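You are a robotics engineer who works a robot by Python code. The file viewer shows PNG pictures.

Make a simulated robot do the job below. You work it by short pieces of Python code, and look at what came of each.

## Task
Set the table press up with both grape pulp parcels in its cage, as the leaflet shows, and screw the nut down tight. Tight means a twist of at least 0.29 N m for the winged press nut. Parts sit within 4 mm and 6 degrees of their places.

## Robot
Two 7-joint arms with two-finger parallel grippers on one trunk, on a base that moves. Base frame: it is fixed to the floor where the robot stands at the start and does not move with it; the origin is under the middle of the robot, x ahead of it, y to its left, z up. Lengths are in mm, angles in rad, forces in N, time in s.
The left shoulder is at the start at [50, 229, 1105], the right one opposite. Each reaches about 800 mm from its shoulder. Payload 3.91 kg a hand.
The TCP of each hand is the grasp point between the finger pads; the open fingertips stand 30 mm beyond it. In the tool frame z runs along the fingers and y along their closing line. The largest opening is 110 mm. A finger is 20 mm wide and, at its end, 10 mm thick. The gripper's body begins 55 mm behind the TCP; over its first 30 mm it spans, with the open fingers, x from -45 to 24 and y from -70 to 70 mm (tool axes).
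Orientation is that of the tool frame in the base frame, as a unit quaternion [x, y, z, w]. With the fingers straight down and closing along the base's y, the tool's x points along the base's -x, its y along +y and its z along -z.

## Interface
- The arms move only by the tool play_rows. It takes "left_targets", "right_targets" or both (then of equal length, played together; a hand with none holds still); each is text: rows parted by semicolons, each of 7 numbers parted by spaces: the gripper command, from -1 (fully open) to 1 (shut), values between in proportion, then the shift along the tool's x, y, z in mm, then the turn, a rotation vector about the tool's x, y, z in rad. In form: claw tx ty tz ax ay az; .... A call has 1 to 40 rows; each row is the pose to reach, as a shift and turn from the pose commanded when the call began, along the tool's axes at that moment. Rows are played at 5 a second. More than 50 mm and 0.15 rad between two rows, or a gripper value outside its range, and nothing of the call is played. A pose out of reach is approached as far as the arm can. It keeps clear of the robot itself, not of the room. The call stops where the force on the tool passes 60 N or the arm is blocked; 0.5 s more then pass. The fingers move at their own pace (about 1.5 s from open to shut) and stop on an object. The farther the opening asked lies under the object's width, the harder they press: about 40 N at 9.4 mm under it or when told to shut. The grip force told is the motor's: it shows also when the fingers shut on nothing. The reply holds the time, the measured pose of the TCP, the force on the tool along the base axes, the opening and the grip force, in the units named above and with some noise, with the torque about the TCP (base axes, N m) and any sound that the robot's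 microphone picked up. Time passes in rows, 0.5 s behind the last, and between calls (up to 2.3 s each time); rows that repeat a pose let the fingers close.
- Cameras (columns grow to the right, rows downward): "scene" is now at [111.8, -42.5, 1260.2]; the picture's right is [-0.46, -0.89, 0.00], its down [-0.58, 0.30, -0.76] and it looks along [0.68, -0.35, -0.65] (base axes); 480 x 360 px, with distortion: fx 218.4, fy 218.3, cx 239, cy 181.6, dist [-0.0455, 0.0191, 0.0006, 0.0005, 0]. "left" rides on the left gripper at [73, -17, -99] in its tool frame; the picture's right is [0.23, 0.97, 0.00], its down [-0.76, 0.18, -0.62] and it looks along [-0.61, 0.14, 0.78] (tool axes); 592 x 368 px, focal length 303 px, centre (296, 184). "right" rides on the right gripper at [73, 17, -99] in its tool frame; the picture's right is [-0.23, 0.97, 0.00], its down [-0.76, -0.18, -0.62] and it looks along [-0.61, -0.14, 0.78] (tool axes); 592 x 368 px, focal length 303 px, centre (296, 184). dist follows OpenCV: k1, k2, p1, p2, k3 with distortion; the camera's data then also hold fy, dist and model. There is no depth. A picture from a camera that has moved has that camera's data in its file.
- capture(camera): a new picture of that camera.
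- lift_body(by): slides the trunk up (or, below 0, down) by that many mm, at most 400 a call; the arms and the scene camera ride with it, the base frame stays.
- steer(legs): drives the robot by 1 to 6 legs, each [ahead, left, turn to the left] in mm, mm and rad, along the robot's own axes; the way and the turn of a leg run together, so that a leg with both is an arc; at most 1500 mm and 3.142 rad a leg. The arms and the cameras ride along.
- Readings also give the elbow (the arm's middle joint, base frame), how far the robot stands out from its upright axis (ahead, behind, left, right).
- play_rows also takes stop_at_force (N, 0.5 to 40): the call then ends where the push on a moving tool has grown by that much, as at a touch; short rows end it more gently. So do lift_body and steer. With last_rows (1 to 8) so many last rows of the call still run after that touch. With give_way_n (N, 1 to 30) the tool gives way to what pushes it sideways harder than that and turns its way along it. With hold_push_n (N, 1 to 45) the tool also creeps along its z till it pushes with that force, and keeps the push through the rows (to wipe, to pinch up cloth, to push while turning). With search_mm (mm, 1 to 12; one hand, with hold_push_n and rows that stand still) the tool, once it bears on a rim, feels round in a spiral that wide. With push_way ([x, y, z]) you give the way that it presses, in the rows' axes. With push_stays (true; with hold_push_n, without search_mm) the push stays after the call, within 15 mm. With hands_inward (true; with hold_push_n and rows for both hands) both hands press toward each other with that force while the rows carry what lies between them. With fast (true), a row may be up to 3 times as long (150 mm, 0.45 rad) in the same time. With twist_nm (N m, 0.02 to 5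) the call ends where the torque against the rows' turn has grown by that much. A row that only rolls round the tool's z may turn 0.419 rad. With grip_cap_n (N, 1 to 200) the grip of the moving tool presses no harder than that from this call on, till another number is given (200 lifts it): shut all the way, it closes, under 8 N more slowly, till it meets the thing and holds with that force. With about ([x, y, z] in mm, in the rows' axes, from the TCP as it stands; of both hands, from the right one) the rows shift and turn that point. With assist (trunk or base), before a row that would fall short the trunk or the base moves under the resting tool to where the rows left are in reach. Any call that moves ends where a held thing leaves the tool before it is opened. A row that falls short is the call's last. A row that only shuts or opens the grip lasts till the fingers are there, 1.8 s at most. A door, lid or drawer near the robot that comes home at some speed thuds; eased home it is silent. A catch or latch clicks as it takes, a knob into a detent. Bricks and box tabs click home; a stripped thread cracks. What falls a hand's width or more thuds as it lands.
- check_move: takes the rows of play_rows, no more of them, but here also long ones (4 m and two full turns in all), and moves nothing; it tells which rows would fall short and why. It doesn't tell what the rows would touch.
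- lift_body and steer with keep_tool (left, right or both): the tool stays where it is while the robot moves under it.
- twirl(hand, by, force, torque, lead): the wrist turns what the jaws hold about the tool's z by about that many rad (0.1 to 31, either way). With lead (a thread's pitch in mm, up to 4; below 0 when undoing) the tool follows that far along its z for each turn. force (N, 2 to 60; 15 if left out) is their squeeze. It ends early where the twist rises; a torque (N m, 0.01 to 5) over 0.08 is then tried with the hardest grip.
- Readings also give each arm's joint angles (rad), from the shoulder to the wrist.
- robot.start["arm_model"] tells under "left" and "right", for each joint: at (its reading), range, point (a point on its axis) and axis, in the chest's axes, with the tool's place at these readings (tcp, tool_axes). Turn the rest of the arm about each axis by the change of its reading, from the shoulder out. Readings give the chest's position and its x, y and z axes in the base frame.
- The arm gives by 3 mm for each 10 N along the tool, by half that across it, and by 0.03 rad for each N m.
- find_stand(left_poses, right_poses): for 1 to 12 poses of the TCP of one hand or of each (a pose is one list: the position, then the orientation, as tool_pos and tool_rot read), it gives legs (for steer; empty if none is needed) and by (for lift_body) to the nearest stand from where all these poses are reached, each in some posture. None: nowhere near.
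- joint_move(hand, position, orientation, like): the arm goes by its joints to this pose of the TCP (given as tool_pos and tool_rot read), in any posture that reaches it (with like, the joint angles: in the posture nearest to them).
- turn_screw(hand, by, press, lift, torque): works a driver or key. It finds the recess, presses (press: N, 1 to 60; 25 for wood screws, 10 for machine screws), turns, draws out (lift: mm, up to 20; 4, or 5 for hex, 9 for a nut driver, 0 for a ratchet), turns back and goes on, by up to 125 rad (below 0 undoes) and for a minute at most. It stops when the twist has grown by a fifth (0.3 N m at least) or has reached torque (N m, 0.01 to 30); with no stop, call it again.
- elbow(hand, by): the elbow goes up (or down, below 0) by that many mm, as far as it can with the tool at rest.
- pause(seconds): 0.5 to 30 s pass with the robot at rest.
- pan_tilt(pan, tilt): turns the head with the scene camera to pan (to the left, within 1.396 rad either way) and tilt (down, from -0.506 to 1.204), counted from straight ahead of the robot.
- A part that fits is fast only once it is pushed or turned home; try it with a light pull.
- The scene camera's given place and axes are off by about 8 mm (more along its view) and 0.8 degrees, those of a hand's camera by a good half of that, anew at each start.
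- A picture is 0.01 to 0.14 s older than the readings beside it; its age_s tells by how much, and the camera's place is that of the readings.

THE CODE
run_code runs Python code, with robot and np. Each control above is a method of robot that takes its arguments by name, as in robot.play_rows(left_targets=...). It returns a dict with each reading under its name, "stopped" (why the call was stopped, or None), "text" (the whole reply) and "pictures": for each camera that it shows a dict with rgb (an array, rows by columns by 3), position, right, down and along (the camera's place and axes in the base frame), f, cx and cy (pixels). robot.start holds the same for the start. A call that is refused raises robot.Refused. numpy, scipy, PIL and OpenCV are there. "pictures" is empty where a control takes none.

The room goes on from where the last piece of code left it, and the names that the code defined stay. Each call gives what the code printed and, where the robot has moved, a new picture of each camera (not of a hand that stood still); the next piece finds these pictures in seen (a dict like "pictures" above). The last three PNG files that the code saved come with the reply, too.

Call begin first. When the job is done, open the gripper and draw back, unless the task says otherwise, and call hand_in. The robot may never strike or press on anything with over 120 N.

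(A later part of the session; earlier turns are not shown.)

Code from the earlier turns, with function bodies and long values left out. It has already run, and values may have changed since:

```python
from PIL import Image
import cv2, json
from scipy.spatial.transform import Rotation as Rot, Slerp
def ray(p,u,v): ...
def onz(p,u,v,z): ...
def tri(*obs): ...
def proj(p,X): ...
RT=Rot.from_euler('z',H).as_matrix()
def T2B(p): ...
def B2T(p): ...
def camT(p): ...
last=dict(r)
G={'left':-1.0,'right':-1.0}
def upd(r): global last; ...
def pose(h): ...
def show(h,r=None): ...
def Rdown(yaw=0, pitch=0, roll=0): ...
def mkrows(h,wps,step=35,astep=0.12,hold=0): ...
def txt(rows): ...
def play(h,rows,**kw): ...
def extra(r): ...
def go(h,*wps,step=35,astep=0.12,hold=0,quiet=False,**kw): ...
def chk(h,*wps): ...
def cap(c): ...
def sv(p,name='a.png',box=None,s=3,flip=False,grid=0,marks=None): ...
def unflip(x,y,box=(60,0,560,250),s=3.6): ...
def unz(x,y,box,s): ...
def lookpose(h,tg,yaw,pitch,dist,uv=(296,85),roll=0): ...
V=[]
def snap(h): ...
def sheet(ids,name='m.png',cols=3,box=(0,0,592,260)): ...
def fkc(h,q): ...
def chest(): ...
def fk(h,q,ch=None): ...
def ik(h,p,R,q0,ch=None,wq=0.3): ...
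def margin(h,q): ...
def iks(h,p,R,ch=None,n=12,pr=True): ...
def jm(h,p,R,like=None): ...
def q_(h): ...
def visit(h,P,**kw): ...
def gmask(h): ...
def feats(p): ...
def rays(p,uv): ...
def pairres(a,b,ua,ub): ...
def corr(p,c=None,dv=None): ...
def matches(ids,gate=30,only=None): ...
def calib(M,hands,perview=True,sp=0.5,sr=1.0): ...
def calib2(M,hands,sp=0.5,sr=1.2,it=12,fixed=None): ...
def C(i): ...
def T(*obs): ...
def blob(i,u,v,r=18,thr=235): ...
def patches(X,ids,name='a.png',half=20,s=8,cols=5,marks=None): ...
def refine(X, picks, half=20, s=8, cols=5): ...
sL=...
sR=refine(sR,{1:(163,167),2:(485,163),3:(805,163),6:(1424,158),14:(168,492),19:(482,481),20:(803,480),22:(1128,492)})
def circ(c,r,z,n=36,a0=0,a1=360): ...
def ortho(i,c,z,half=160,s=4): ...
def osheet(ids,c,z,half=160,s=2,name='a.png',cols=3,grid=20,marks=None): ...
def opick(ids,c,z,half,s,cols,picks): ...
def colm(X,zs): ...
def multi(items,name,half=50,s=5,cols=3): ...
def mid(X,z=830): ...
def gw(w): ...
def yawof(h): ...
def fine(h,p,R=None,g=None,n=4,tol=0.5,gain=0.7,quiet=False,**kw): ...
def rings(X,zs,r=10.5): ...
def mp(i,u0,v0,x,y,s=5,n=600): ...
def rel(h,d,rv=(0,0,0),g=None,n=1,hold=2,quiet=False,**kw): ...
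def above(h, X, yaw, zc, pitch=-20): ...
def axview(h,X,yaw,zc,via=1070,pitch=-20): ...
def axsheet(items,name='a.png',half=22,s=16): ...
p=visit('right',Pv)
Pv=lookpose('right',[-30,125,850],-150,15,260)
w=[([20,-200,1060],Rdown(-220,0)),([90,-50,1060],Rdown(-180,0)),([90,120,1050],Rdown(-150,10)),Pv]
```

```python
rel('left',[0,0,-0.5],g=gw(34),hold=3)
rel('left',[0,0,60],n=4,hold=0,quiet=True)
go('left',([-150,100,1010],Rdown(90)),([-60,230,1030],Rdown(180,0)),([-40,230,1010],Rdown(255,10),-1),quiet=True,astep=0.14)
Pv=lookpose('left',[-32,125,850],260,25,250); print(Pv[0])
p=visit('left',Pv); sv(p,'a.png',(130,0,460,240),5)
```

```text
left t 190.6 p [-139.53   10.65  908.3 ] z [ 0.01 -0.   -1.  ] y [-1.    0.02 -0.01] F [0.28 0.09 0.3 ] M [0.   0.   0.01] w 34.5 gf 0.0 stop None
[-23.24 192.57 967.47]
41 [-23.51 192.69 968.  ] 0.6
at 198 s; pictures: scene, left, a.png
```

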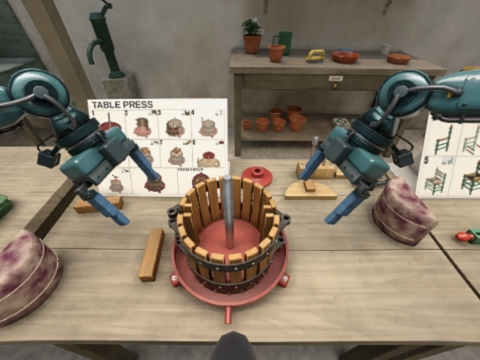

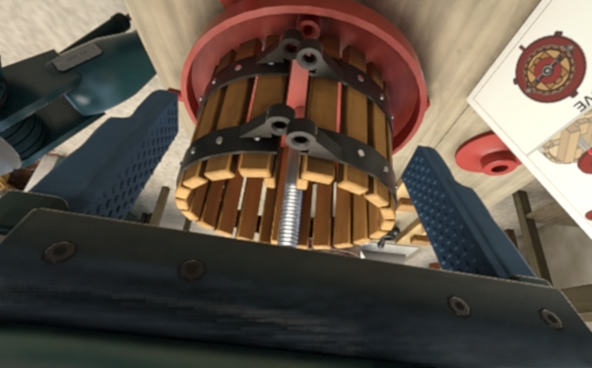

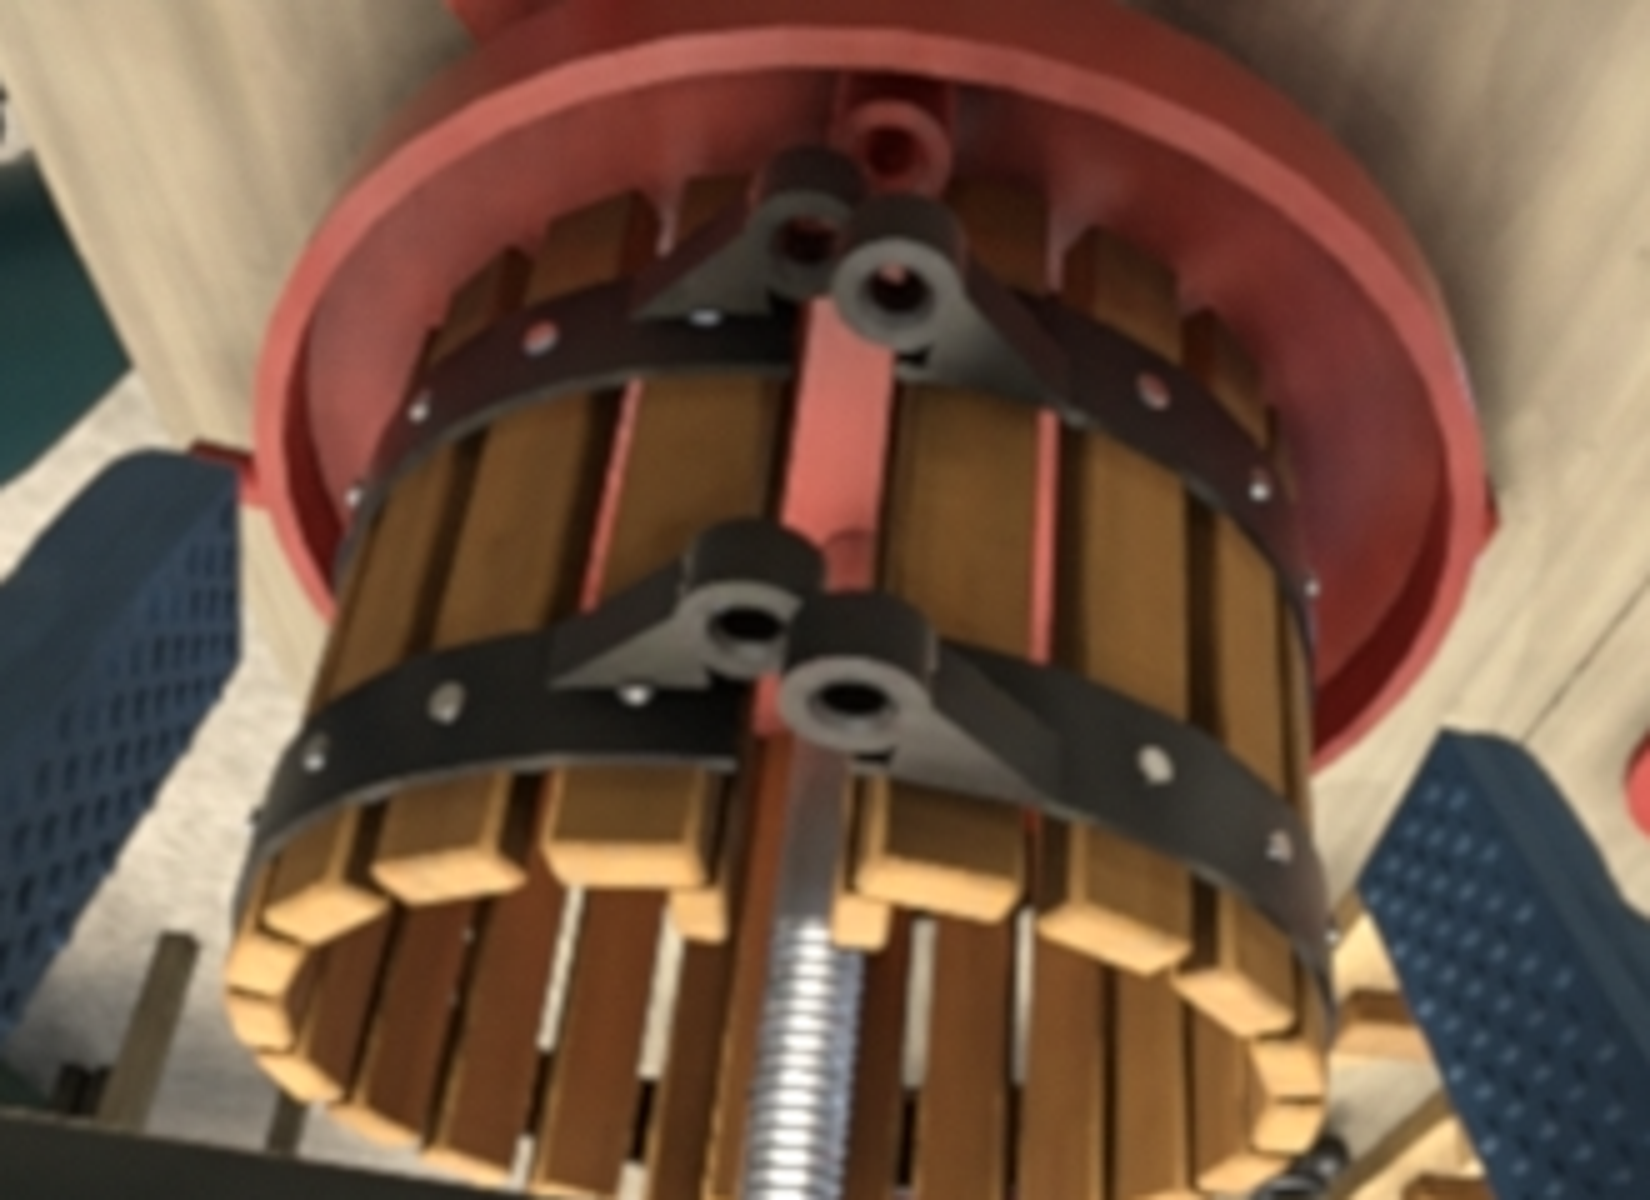

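```python
go('left',([-40,280,1040],Rdown(230,0)),([-100,330,1060],Rdown(90,0)),quiet=True,astep=0.14)
go('right',([-20,-200,1050],Rdown(-180,0)),([-40,-180,1050],Rdown(-90,0)),quiet=True,astep=0.14)
a=axview('right',sR,-90,1085); b=axview('right',sL,-90,1095)
osheet([b['id'],b['id']],sL,[902,889],30,12,'b.png',2,5,marks=rings(sL,[902])); osheet([a['id'],a['id']],sR,[902,889],30,12,'c.png',2,5,marks=rings(sR,[889]))
print(C(a['id'])['position']-sR,C(b['id'])['position']-sL)
```

```text
[ -0.39  -0.68 296.69] [ -2.31   1.25 307.  ]
at 214 s; pictures: scene, right, left, b.png, c.png
```

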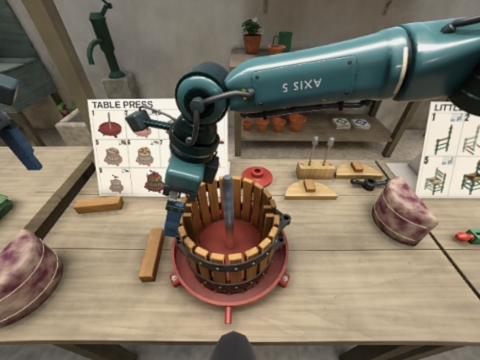

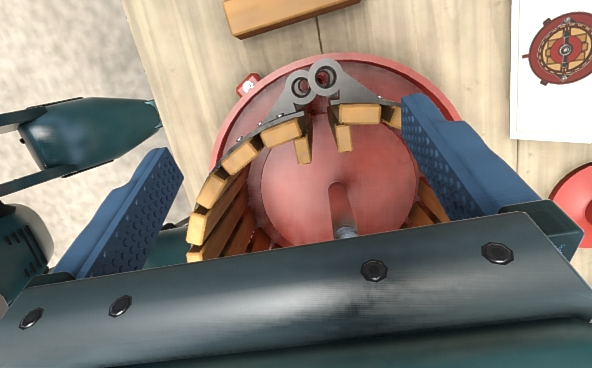

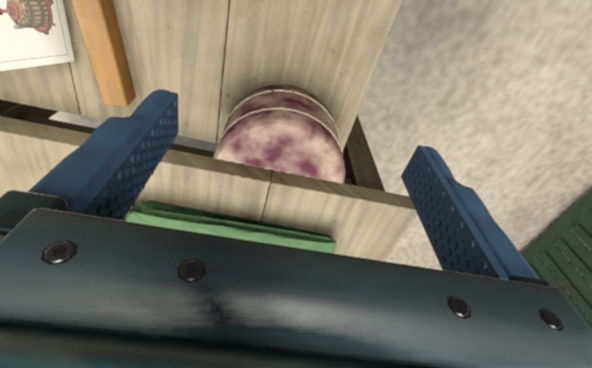

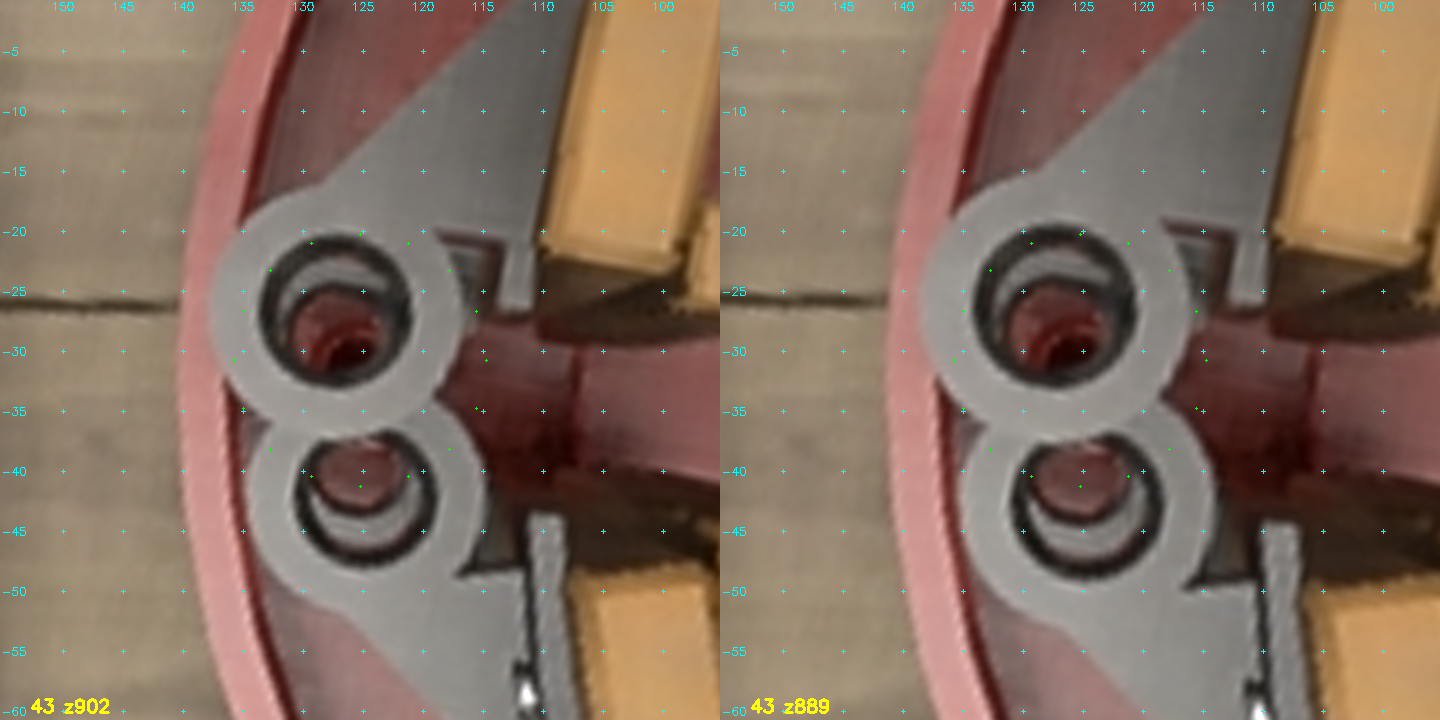

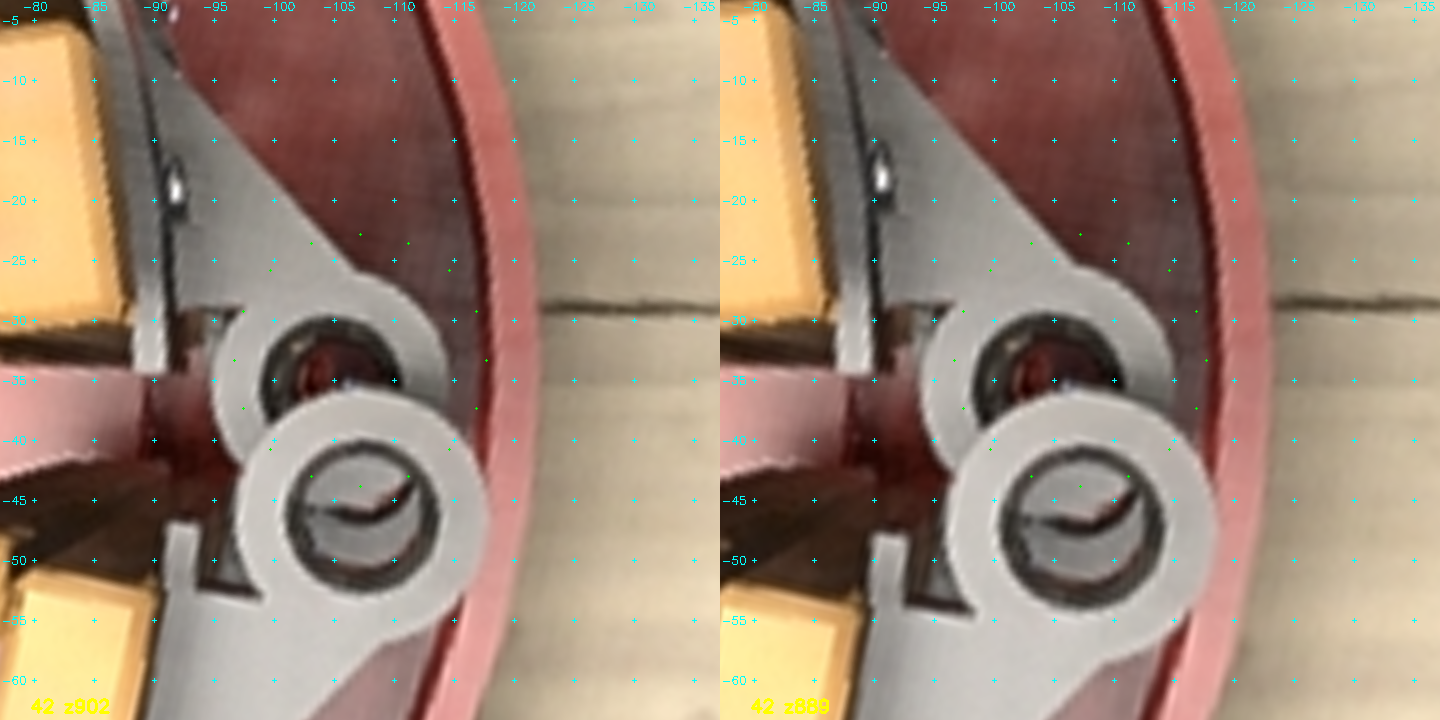

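```python
def halfpose(eL,eR,sign):
    eL=np.array(eL,float);eR=np.array(eR,float); c=(eL+eR)/2; a=-np.arctan2(*(eL-eR)); 
    return np.r_[c+sign*95*np.array([np.cos(a),np.sin(a)]),908.5],np.degrees(a)
def adjust(h,eL,eR,sign,ybase=-90):
    g0,a0=halfpose(eL,eR,sign); g1,a1=halfpose(sL[:2],sR[:2],sign)
    p=pose(h)[0]
    go(h,([p[0],p[1],max(p[2],1060)],None),([g0[0]+sign*8,g0[1],1060],Rdown(ybase+a0),gw(30)),(g0+[0,0,55],None),quiet=True)
    fine(h,g0+[0,0,55],Rdown(ybase+a0),n=1,quiet=True)
    go(h,(g0+[0,0,3],Rdown(ybase+a0)),step=12,stop_at_force=6,quiet=True)
    if last['stopped']: show(h); return
    fine(h,g0,Rdown(ybase+a0))
    rel(h,[0,0,0],g=1,hold=4)
    # the fingers centre the wall in x; keep the y offset of the grip
    p=pose(h)[0]; y=yawof(h); t=np.array([g1[0],g1[1]+(p[1]-g0[1]),p[2]-0.5]); ty=ybase+a1
    for k in range(4):
        p=pose(h)[0]; d=t-p; d[2]=-0.5 if k==0 else 0; dy=ty-yawof(h)
        if k>0 and np.linalg.norm(d[:2])<0.5 and abs(dy)<0.15: break
        gg=0.85
        rel(h,d*gg,[0,0,np.radians(dy)*gg],n=max(2,int(np.linalg.norm(d)/2)),hold=2); print('  yaw',yawof(h),'aim',t,ty)
adjust('right',(-42.7,124.6),(-46.3,-107.3),-1)
```

```text
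right t 221.7 p [-139.22   10.96  908.2 ] z [-0.  0. -1.] y [ 1.   -0.01 -0.  ] F [ 0.1   0.35 -0.7 ] M [ 0.    0.   -0.01] w 29.9 gf 0.0 stop None
right t 223.3 p [-139.03   11.03  908.2 ] z [-0.  0. -1.] y [ 1.   -0.01 -0.  ] F [1.14 0.06 0.5 ] M [-0.   -0.02  0.03] w 14.2 gf 40.1 stop None
right t 225.0 p [-132.04   10.6   908.8 ] z [-0.  0. -1.] y [ 1.   -0.01 -0.  ] F [-1.71  0.07  0.4 ] M [-0.01  0.02  0.  ] w 14.2 gf 40.0 stop None
  yaw -90.62990065317035 aim [-126.98   11.04  907.7 ] -90.63892466523565
right t 225.9 p [-125.49   12.14  907.9 ] z [-0.  0. -1.] y [ 1.   -0.01 -0.  ] F [-0.82  0.25 -0.4 ] M [-0.01 -0.09  0.04] w 14.2 gf 39.4 stop None
  yaw -90.62991759591493 aim [-126.98   11.04  907.7 ] -90.63892466523565
right t 226.8 p [-127.01   10.37  908.5 ] z [-0.  0. -1.] y [ 1.   -0.01 -0.  ] F [0.29 1.36 0.6 ] M [0.03 0.03 0.08] w 14.2 gf 39.7 stop None
  yaw -90.47005061020467 aim [-126.98   11.04  907.7 ] -90.63892466523565
right t 227.7 p [-127.2    10.31  908.5 ] z [ 0.  0. -1.] y [ 1.   -0.01  0.  ] F [-0.51  0.25  1.8 ] M [-0.41  0.06  0.  ] w 14.2 gf 39.9 stop None
  yaw -90.63000900763312 aim [-126.98   11.04  907.7 ] -90.63892466523565
at 228 s; pictures: scene, right
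```

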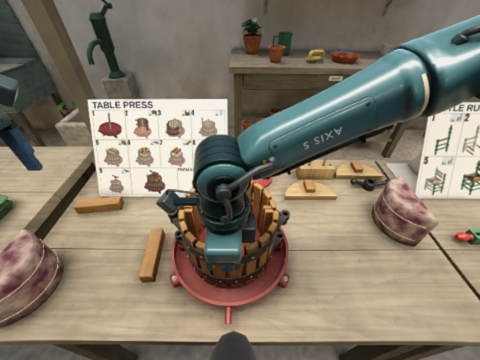

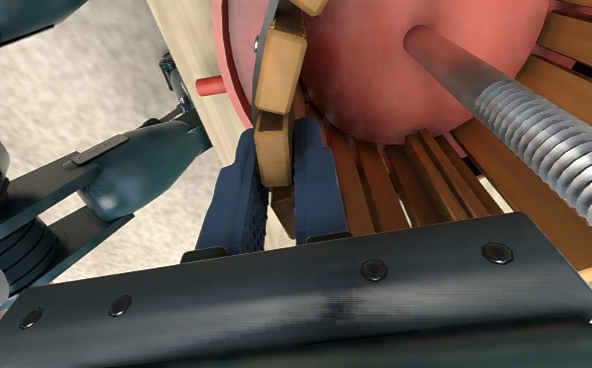

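```python
def release(h,w=32,up=60,side=(0,0)):
    rel(h,[0,0,0],g=gw(w),hold=3,quiet=True)
    rel(h,[side[0],side[1],up],n=4,hold=0,quiet=True)
def eyes(zc=(1085,1095)):
    a=axview('right',sR,-90,zc[0]); b=axview('right',sL,-90,zc[1])
    osheet([b['id']],sL,902,22,18,'b.png',1,5,marks=rings(sL,[902])); osheet([a['id']],sR,902,22,18,'c.png',1,5,marks=rings(sR,[889]))
    Image.fromarray(np.hstack([np.array(Image.open(n)) for n in('b.png','c.png')])).save('a.png')
    import os; os.remove('b.png'); os.remove('c.png')
    print(C(a['id'])['position']-sR,C(b['id'])['position']-sL)
release('right'); rel('right',[-10,0,90],n=3,hold=0,quiet=True)
eyes()
```

```text
[ -0.11   1.4  299.15] [  0.15  -0.1  307.76]
at 238 s; pictures: scene, right, a.png
```

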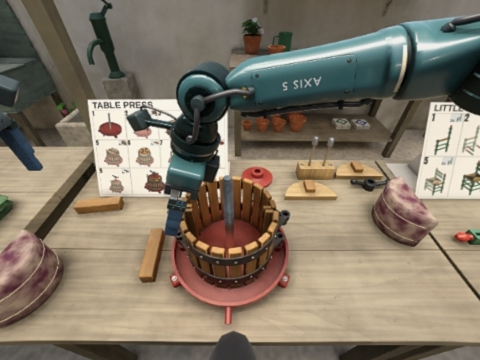

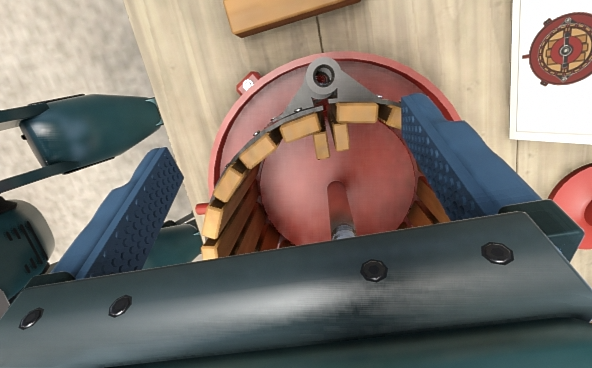

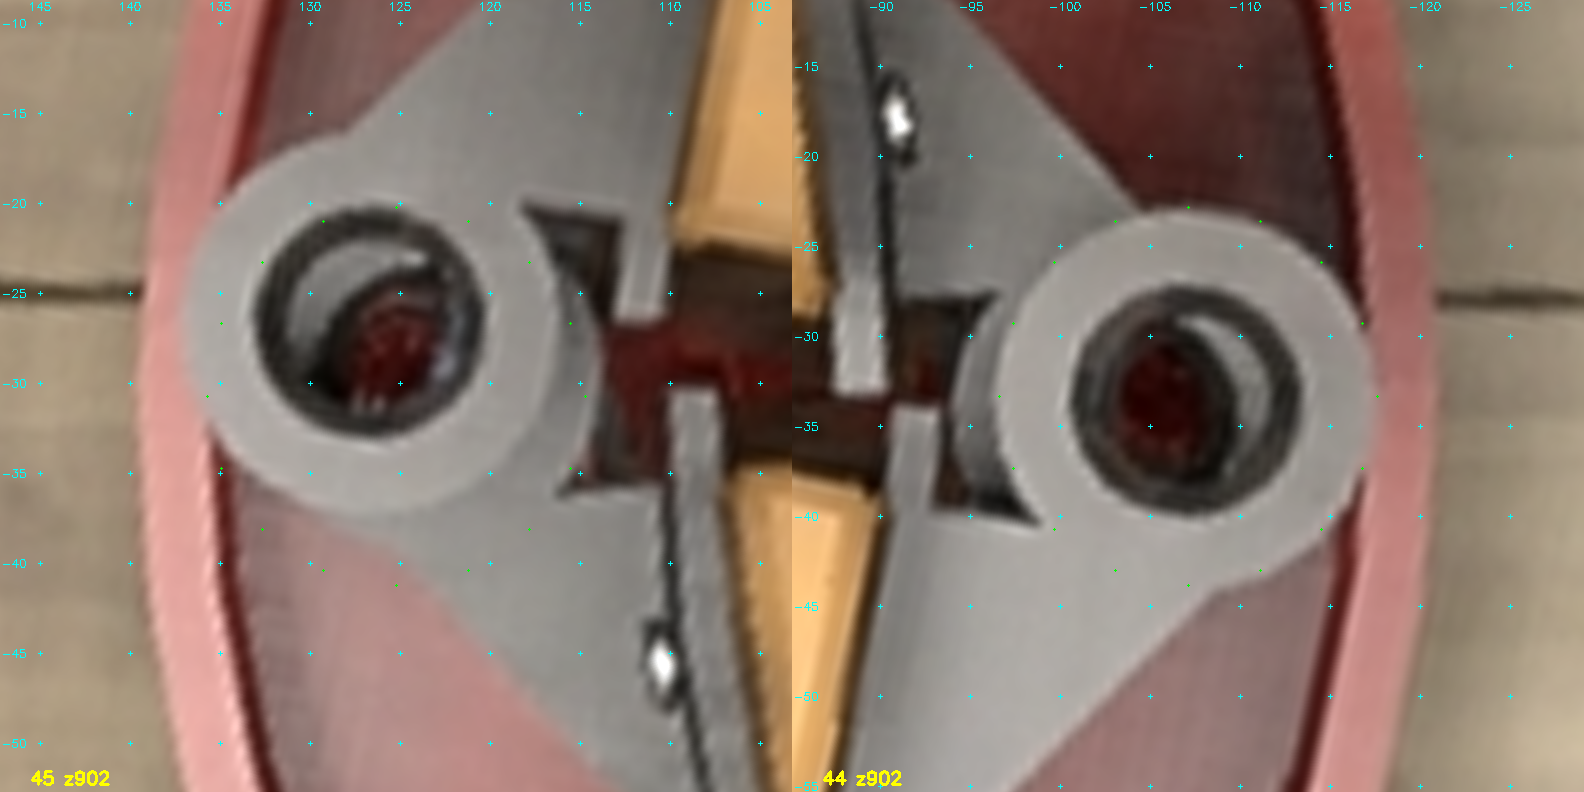

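```python
adjust('right',(-26.6,127.1),(-33.1,-104.8),1)
release('right'); rel('right',[10,0,90],n=3,hold=0,quiet=True)
eyes()
```

```text
right t 245.9 p [ 64.18   9.79 909.1 ] z [-0. -0. -1.] y [ 1.   -0.02 -0.  ] F [-1.08 -0.57  0.6 ] M [-0.01 -0.03  0.02] w 30.1 gf 0.1 stop None
right t 247.5 p [ 63.77   9.44 909.4 ] z [-0.  0. -1.] y [ 1.   -0.02 -0.  ] F [-1.39 -0.57 -0.4 ] M [0.03 0.05 0.15] w 14.4 gf 40.6 stop None
right t 248.4 p [ 64.08   9.75 909.4 ] z [-0.  0. -1.] y [ 1.   -0.03 -0.  ] F [2.4  0.69 0.9 ] M [ 0.03  0.02 -0.05] w 14.4 gf 39.4 stop None
  yaw -91.45592285601492 aim [ 63.01   8.97 908.9 ] -90.63892466523565
right t 249.3 p [ 61.74   8.56 908.7 ] z [ 0.  0. -1.] y [ 1.   -0.01  0.  ] F [0.38 0.44 0.  ] M [-0.05 -0.22 -0.09] w 14.4 gf 39.8 stop None
  yaw -90.47008755937497 aim [ 63.01   8.97 908.9 ] -90.63892466523565
right t 250.2 p [ 61.96   8.52 908.7 ] z [-0. -0. -1.] y [ 1.   -0.01 -0.  ] F [-1.74 -2.05  2.4 ] M [-0.03  0.03  0.05] w 14.4 gf 40.3 stop None
  yaw -90.3102007204693 aim [ 63.01   8.97 908.9 ] -90.63892466523565
right t 251.1 p [ 62.91   9.16 910.2 ] z [-0. -0. -1.] y [ 1.   -0.01 -0.  ] F [-2.66 -1.2   1.9 ] M [0.02 0.02 0.06] w 14.4 gf 39.7 stop None
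  yaw -90.3102007204693 aim [ 63.01   8.97 908.9 ] -90.63892466523565
[ -0.82  -2.5  296.03] [ -0.69   0.12 309.24]
at 261 s; pictures: scene, a.png
```

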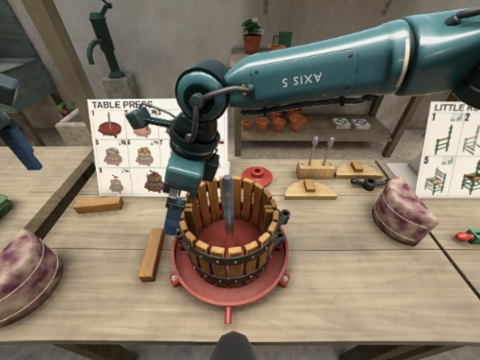

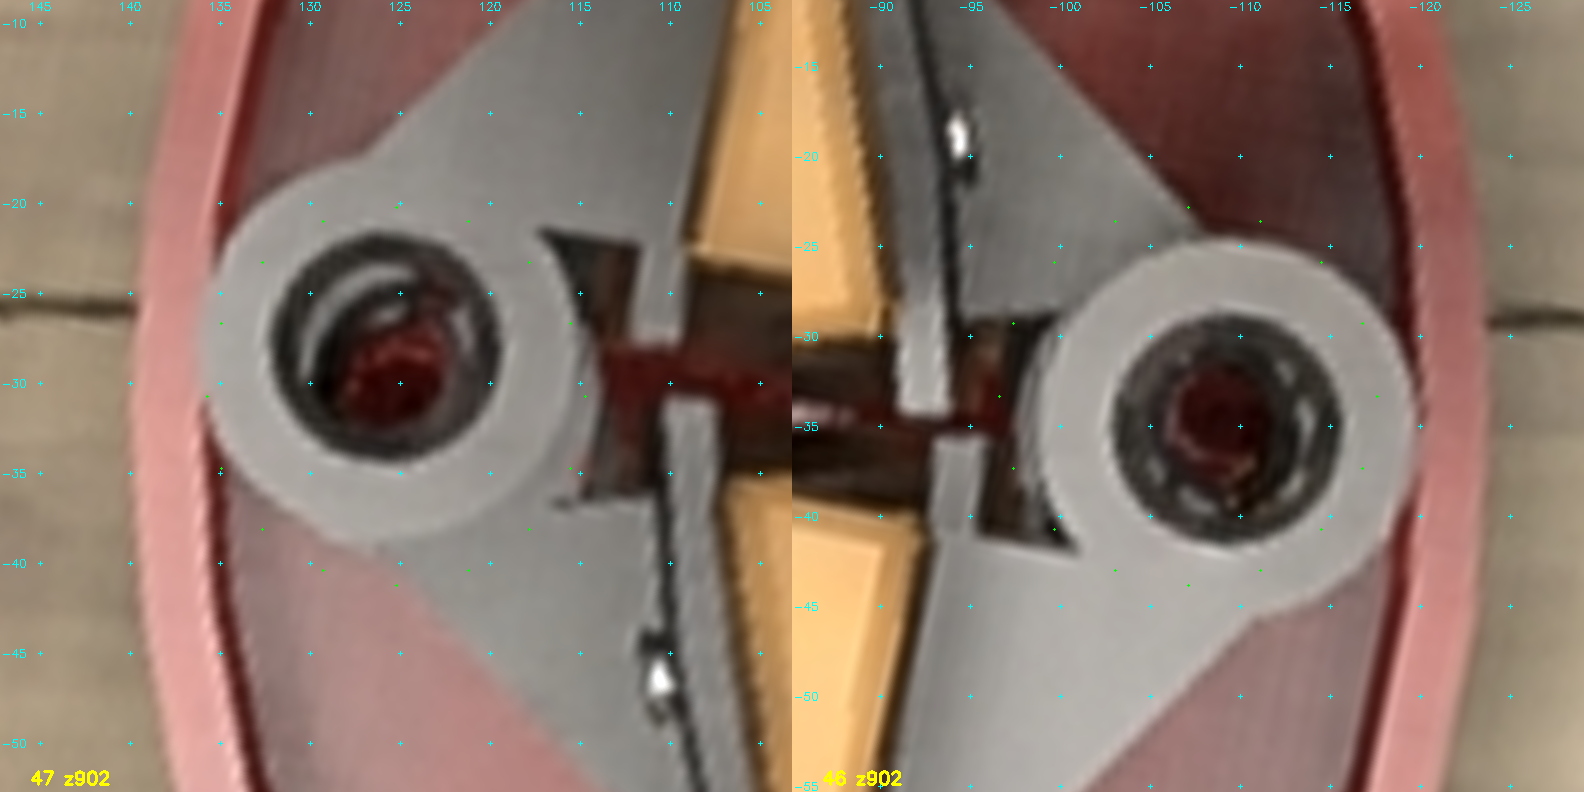

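```python
def shift(pa,pb,c,z,half=40):
    A=cv2.cvtColor(ortho(corr(pa),c,z,half,4),cv2.COLOR_RGB2GRAY).astype(np.float32);B=cv2.cvtColor(ortho(corr(pb),c,z,half,4),cv2.COLOR_RGB2GRAY).astype(np.float32)
    w=cv2.createHanningWindow(A.shape[::-1],cv2.CV_32F); (dx,dy),resp=cv2.phaseCorrelate(cv2.GaussianBlur(A,(0,0),2),cv2.GaussianBlur(B,(0,0),2),w)
    return np.array([-dy/4,-dx/4])
ref=snap('right')
print(shift(V[47],ref,(-28,125),902,15),ref['position']-V[47]['position'])
for d in [(0,0,0),(0,0,0),(2,0,0),(-2,0,0),(0,2,0),(0,-2,0),(0,0,0),(0,0,5),(0,0,-5)]:
    p0=pose('right')[0]
    rel('right',d,hold=1,quiet=True); a=snap('right'); 
    upd(robot.pause(seconds=0.6)); b=snap('right')
    print(d,'moved',a['tp']-p0,'later',b['tp']-a['tp'],'cam-tool',a['tR'].T@(a['position']-a['tp']),'img err',shift(ref,a,(-28,125),902,15),shift(ref,b,(-28,125),902,15),B2T(last['chest position']))
```

```text
[0.   0.01] [0. 0. 0.]
(0, 0, 0) moved [-0.16  0.16  0.  ] later [ 0.03 -0.09  0.  ] cam-tool [ 72.32  16.66 -99.11] img err [-0.06 -0.06] [-0.05 -0.05] [-456.2    -5.91 1114.  ]
(0, 0, 0) moved [0.09 0.03 0.  ] later [0. 0. 0.] cam-tool [ 72.32  16.66 -99.11] img err [-0.08 -0.02] [-0.07 -0.03] [-456.2    -5.91 1114.  ]
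(2, 0, 0) moved [1.49 2.18 2.1 ] later [-0.32  0.   -0.5 ] cam-tool [ 70.83  17.52 -98.81] img err [ 0.13 -0.45] [ 0.29 -0.56] [-456.2    -5.91 1114.  ]
(-2, 0, 0) moved [-1.42  1.11 -0.4 ] later [ 0.22 -0.03  0.2 ] cam-tool [ 70.5   16.16 -98.93] img err [-0.72 -2.19] [-3.57 -4.79] [-455.41   -7.01 1116.  ]
(0, 2, 0) moved [-0.22  0.35  0.9 ] later [-0.22  0.03 -0.1 ] cam-tool [ 72.79  17.26 -97.35] img err [0.48 0.21] [0.42 0.17] [-455.41   -7.01 1116.  ]
(0, -2, 0) moved [-1.33 -2.65 -1.4 ] later [0. 0. 0.] cam-tool [ 73.03  18.05 -97.79] img err [0.22 0.34] [0.17 0.34] [-455.41   -7.01 1116.  ]
(0, 0, 0) moved [0. 0. 0.] later [0. 0. 0.] cam-tool [ 73.08  17.96 -97.77] img err [0.21 0.4 ] [0.22 0.34] [-455.41   -7.01 1116.  ]
(0, 0, 5) moved [1.17 0.6  4.9 ] later [ 0.32 -0.   -0.2 ] cam-tool [ 72.17  16.91 -99.06] img err [ 0.01 -0.3 ] [ 0.1 -0.3] [-455.41   -7.01 1116.  ]
(0, 0, -5) moved [-0.03 -0.85 -3.9 ] later [-0.09 -0.03  0.1 ] cam-tool [ 72.8   17.99 -98.2 ] img err [ 1.11 -0.09] [ 1.07 -0.12] [-455.41   -7.01 1116.  ]
at 271 s; pictures: scene
```

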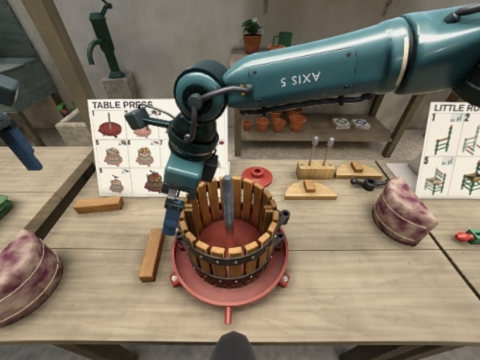

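```python
MNT={h:np.mean([p['tR'].T@(p['position']-p['tp']) for p in V if p['h']==h][:38],0) for h in('left','right')}; print(MNT)
MNT={'left':np.array([73.1,-17.1,-98.6]),'right':np.array([73.1,17.1,-98.6])}
def rawpose(h): return B2T(last[h+'_tool_pos']), RT.T@Rot.from_quat(last[h+'_tool_rot']).as_matrix()
EST={}
def reset(h): p,R=rawpose(h); EST[h]=[p,R,0.5]
for h in('left','right'): reset(h)
def pose(h): return EST[h][0].copy(),EST[h][1].copy()
def kupd(h,p,R=None):
    e=EST[h]; 
    if np.linalg.norm(p-e[0])>3.5+3*np.sqrt(e[2]): e[2]+=25
    K=e[2]/(e[2]+0.5); e[0]=e[0]+K*(p-e[0]); e[2]*=(1-K)
    if R is not None:
        rv=Rot.from_matrix(e[1].T@R).as_rotvec(); k=1 if np.linalg.norm(rv)>0.015 else max(K,0.3)
        e[1]=e[1]@Rot.from_rotvec(rv*k).as_matrix()
def play(h,rows,**kw):
    r=robot.play_rows(**{h+'_targets':txt(rows)},**kw); upd(r); G[h]=rows[-1][0]
    e=EST[h]; d=np.array(rows[-1][1:4]); rv=np.array(rows[-1][4:7])
    if r['stopped'] or 'out of reach' in r['text'] or any(k in kw for k in('hold_push_n','give_way_n','about')): reset(h)
    else:
        e[0]=e[0]+e[1]@d; e[1]=e[1]@Rot.from_rotvec(rv).as_matrix(); L=np.linalg.norm(d)+150*np.linalg.norm(rv)
        if L>0.01: e[2]+=(0.2+0.004*L)**2; kupd(h,*rawpose(h))
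        elif np.linalg.norm(rawpose(h)[0]-e[0])>3: reset(h)
    o='left' if h=='right' else 'right'
    if np.linalg.norm(rawpose(o)[0]-EST[o][0])>4: reset(o)
    return r
def snap(h):
    p=cap(h); p['h']=h; p['id']=len(V); p['pos0']=p['position'].copy()
    if EST[h][2]>0.1: kupd(h,p['position']-EST[h][1]@MNT[h])
    p['tp'],p['tR']=pose(h); p['position']=p['tp']+p['tR']@MNT[h]; V.append(p); return p
def show(h,r=None):
    p,R=pose(h)
    print(h,'t',last['t'],'p',p,'raw',rawpose(h)[0]-p,'z',np.round(R[:,2]*1000),'yaw %.2f'%yawof(h),'F',RT.T@np.array(last[h+'_ft_force']),'M',RT.T@np.array(last[h+'_torque']),'w',last[h+'_grip_width'],'gf',last[h+'_finger_force'],'stop',(last['stopped'] or '')[:70])
def fine(h,p,R=None,g=None,n=3,tol=0.45,quiet=False,**kw):
    p=np.array(p,float); R=pose(h)[1] if R is None else R
    for k in range(n):
        a,b=pose(h); e=np.linalg.norm(a-p); rv=Rot.from_matrix(b.T@R).as_rotvec()
        if k>0 and e<tol and np.linalg.norm(rv)<0.004: break
        go(h,(p,R,g),hold=1,quiet=True,**kw)
        if last['stopped'] or 'out of reach' in last['text']: extra(last); break
    if not quiet: show(h)
def after():
    for h in('left','right'): reset(h)
def jm(h,p,R,like=None):
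    kw={} if like is None else dict(like=[float(x) for x in like])
    r=upd(robot.joint_move(hand=h,position=[float(x) for x in T2B(p)],orientation=[float(x) for x in Rot.from_matrix(RT@R).as_quat()],**kw))
    reset(h); show(h); extra(r); print(last[h+'_joint angles']); return r
def wait(s=0.5): return upd(robot.pause(seconds=s))
pin1=T((10,811-592,181),(11,1203-1184,208),(12,285,447-260))
pin2=T((10,870-592,176),(11,1264-1184,211),(12,314,434-260),(9,506,135))
patches(pin2,[0,9,10,11,12,13],'a.png',25,8,3); patches(pin1,[0,9,10,11,12,13],'b.png',25,8,3)
```

```text
{'left': array([ 73.31, -17.15, -98.68]), 'right': array([ 72.56,  16.86, -98.39])}
[ 277.44 -310.49  888.65] [1.45 2.53 2.76]
[ 279.04 -260.76  894.96] [0.6  0.92 0.37 0.54]
at 271 s; pictures: a.png, b.png
```

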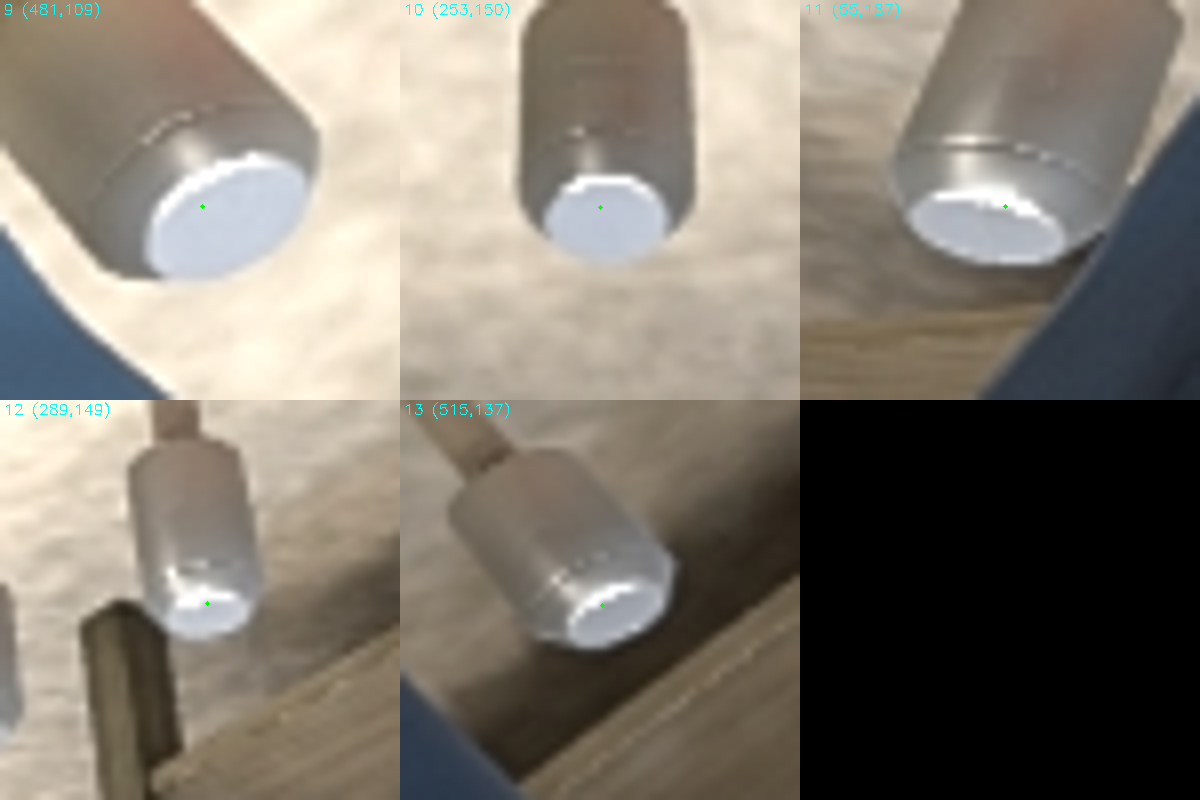

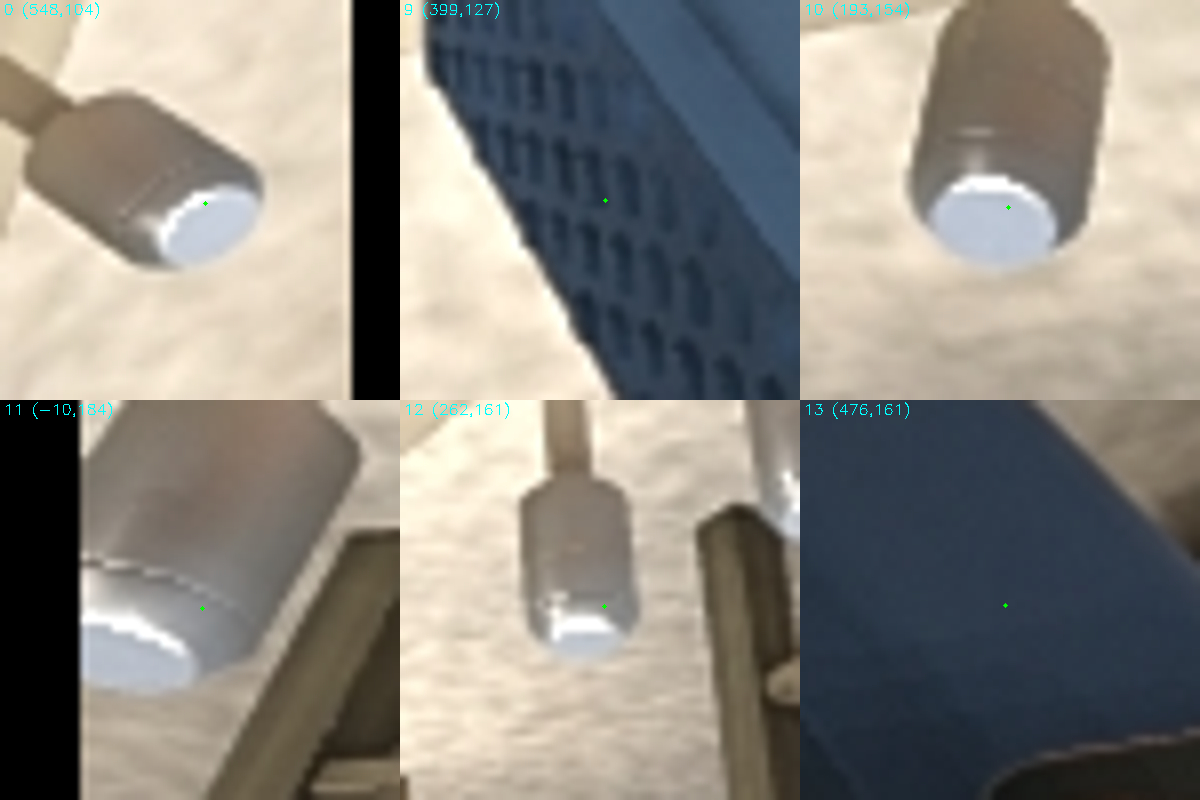

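```python
pin2=refine(pin2,{9:(228,218),10:(607,219),11:(985,225),12:(206,613),13:(617,613)},25,8)
pin1=refine(pin1,{0:(208,225),10:(993,222),11:(115,651),12:(585,638)},25,8)
h1=T((9,389,85),(10,823-592,106),(11,1248-1184,117),(0,518,96))
h2=T((9,445,63),(10,871-592,96),(11,1304-1184,112),(0,531,59))
osheet([9,10,11],(280,-285),785,70,4,'a.png',3,10)
for y,pt in [(0,0),(0,20),(0,35),(-90,0),(-45,0)]:
    print(y,pt); iks('right',[279,-261,885],Rdown(y,pt),n=5)
```

```text
[ 278.03 -260.06  897.71] [0.45 0.28 0.73 0.5  0.52]
[ 270.59 -307.8   897.56] [0.38 0.07 0.48 0.44]
[ 273.28 -309.7   790.15] [0.98 1.   0.13 1.31]
[ 274.9  -258.97  789.53] [0.59 1.01 1.52 2.66]
0 0
none
0 20
none
0 35
[ 1.65  0.36 -2.17  0.76 -1.36  0.67 -2.67] m 0.33 elbow [-109.47 -329.28 1127.89]
[ 1.34  0.41 -1.31  0.76 -2.07  0.97 -2.73] m 0.27 elbow [-119.45 -340.86 1055.52]
[ 1.1  -0.11  0.41  0.76  2.84  1.2   2.93] m 0.02 elbow [-122.17 -210.02  991.41]
[ 1.75 -0.17  2.55  0.76  1.    0.56  2.64] m 0.02 elbow [-100.16 -193.84 1154.17]
-90 0
none
-45 0
none
at 271 s; pictures: a.png
```

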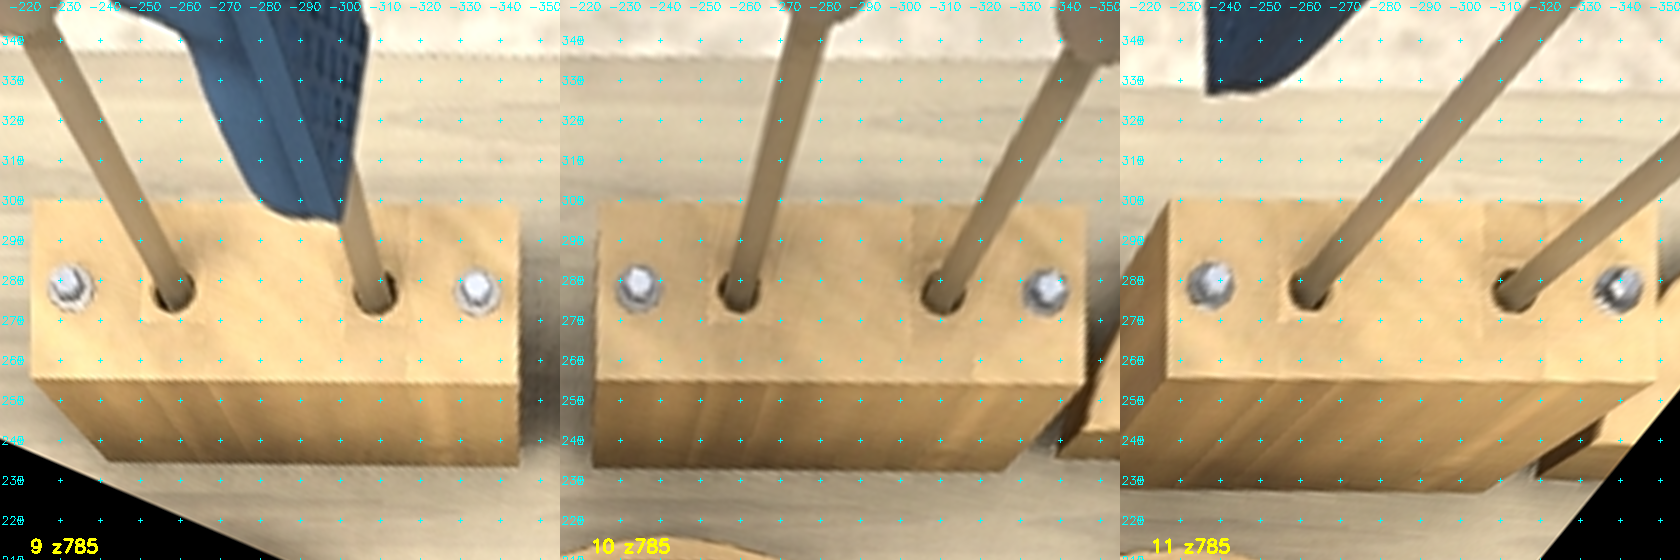

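```python
go('right',([-55,90,1090],None),([-130,-150,1060],Rdown(-120,0)),([-190,-250,980],Rdown(-200,0)),quiet=True)
a=visit('right',([-210,-260,880],Rdown(-250,35)))
b=visit('right',([-220,-200,960],Rdown(-225,10)))
sv(a,'a.png',(0,0,592,260),3,grid=40); sv(b,'b.png',(0,0,592,260),3,grid=40)
```

```text
67 [-210.57 -261.    881.13] 1.6
  >> right hand out of reach, approached as far as the arm can: row 4 (row 4: joint 4 at its end (1 is at the shoulder); short by 14.0 mm and 0.087 rad)
  >> right joints allow a turn about the tool's z of: [0.873, -5.061]
None
68 [-214.92 -220.57  931.54] 35.5
at 280 s; pictures: scene, right, a.png, b.png
```

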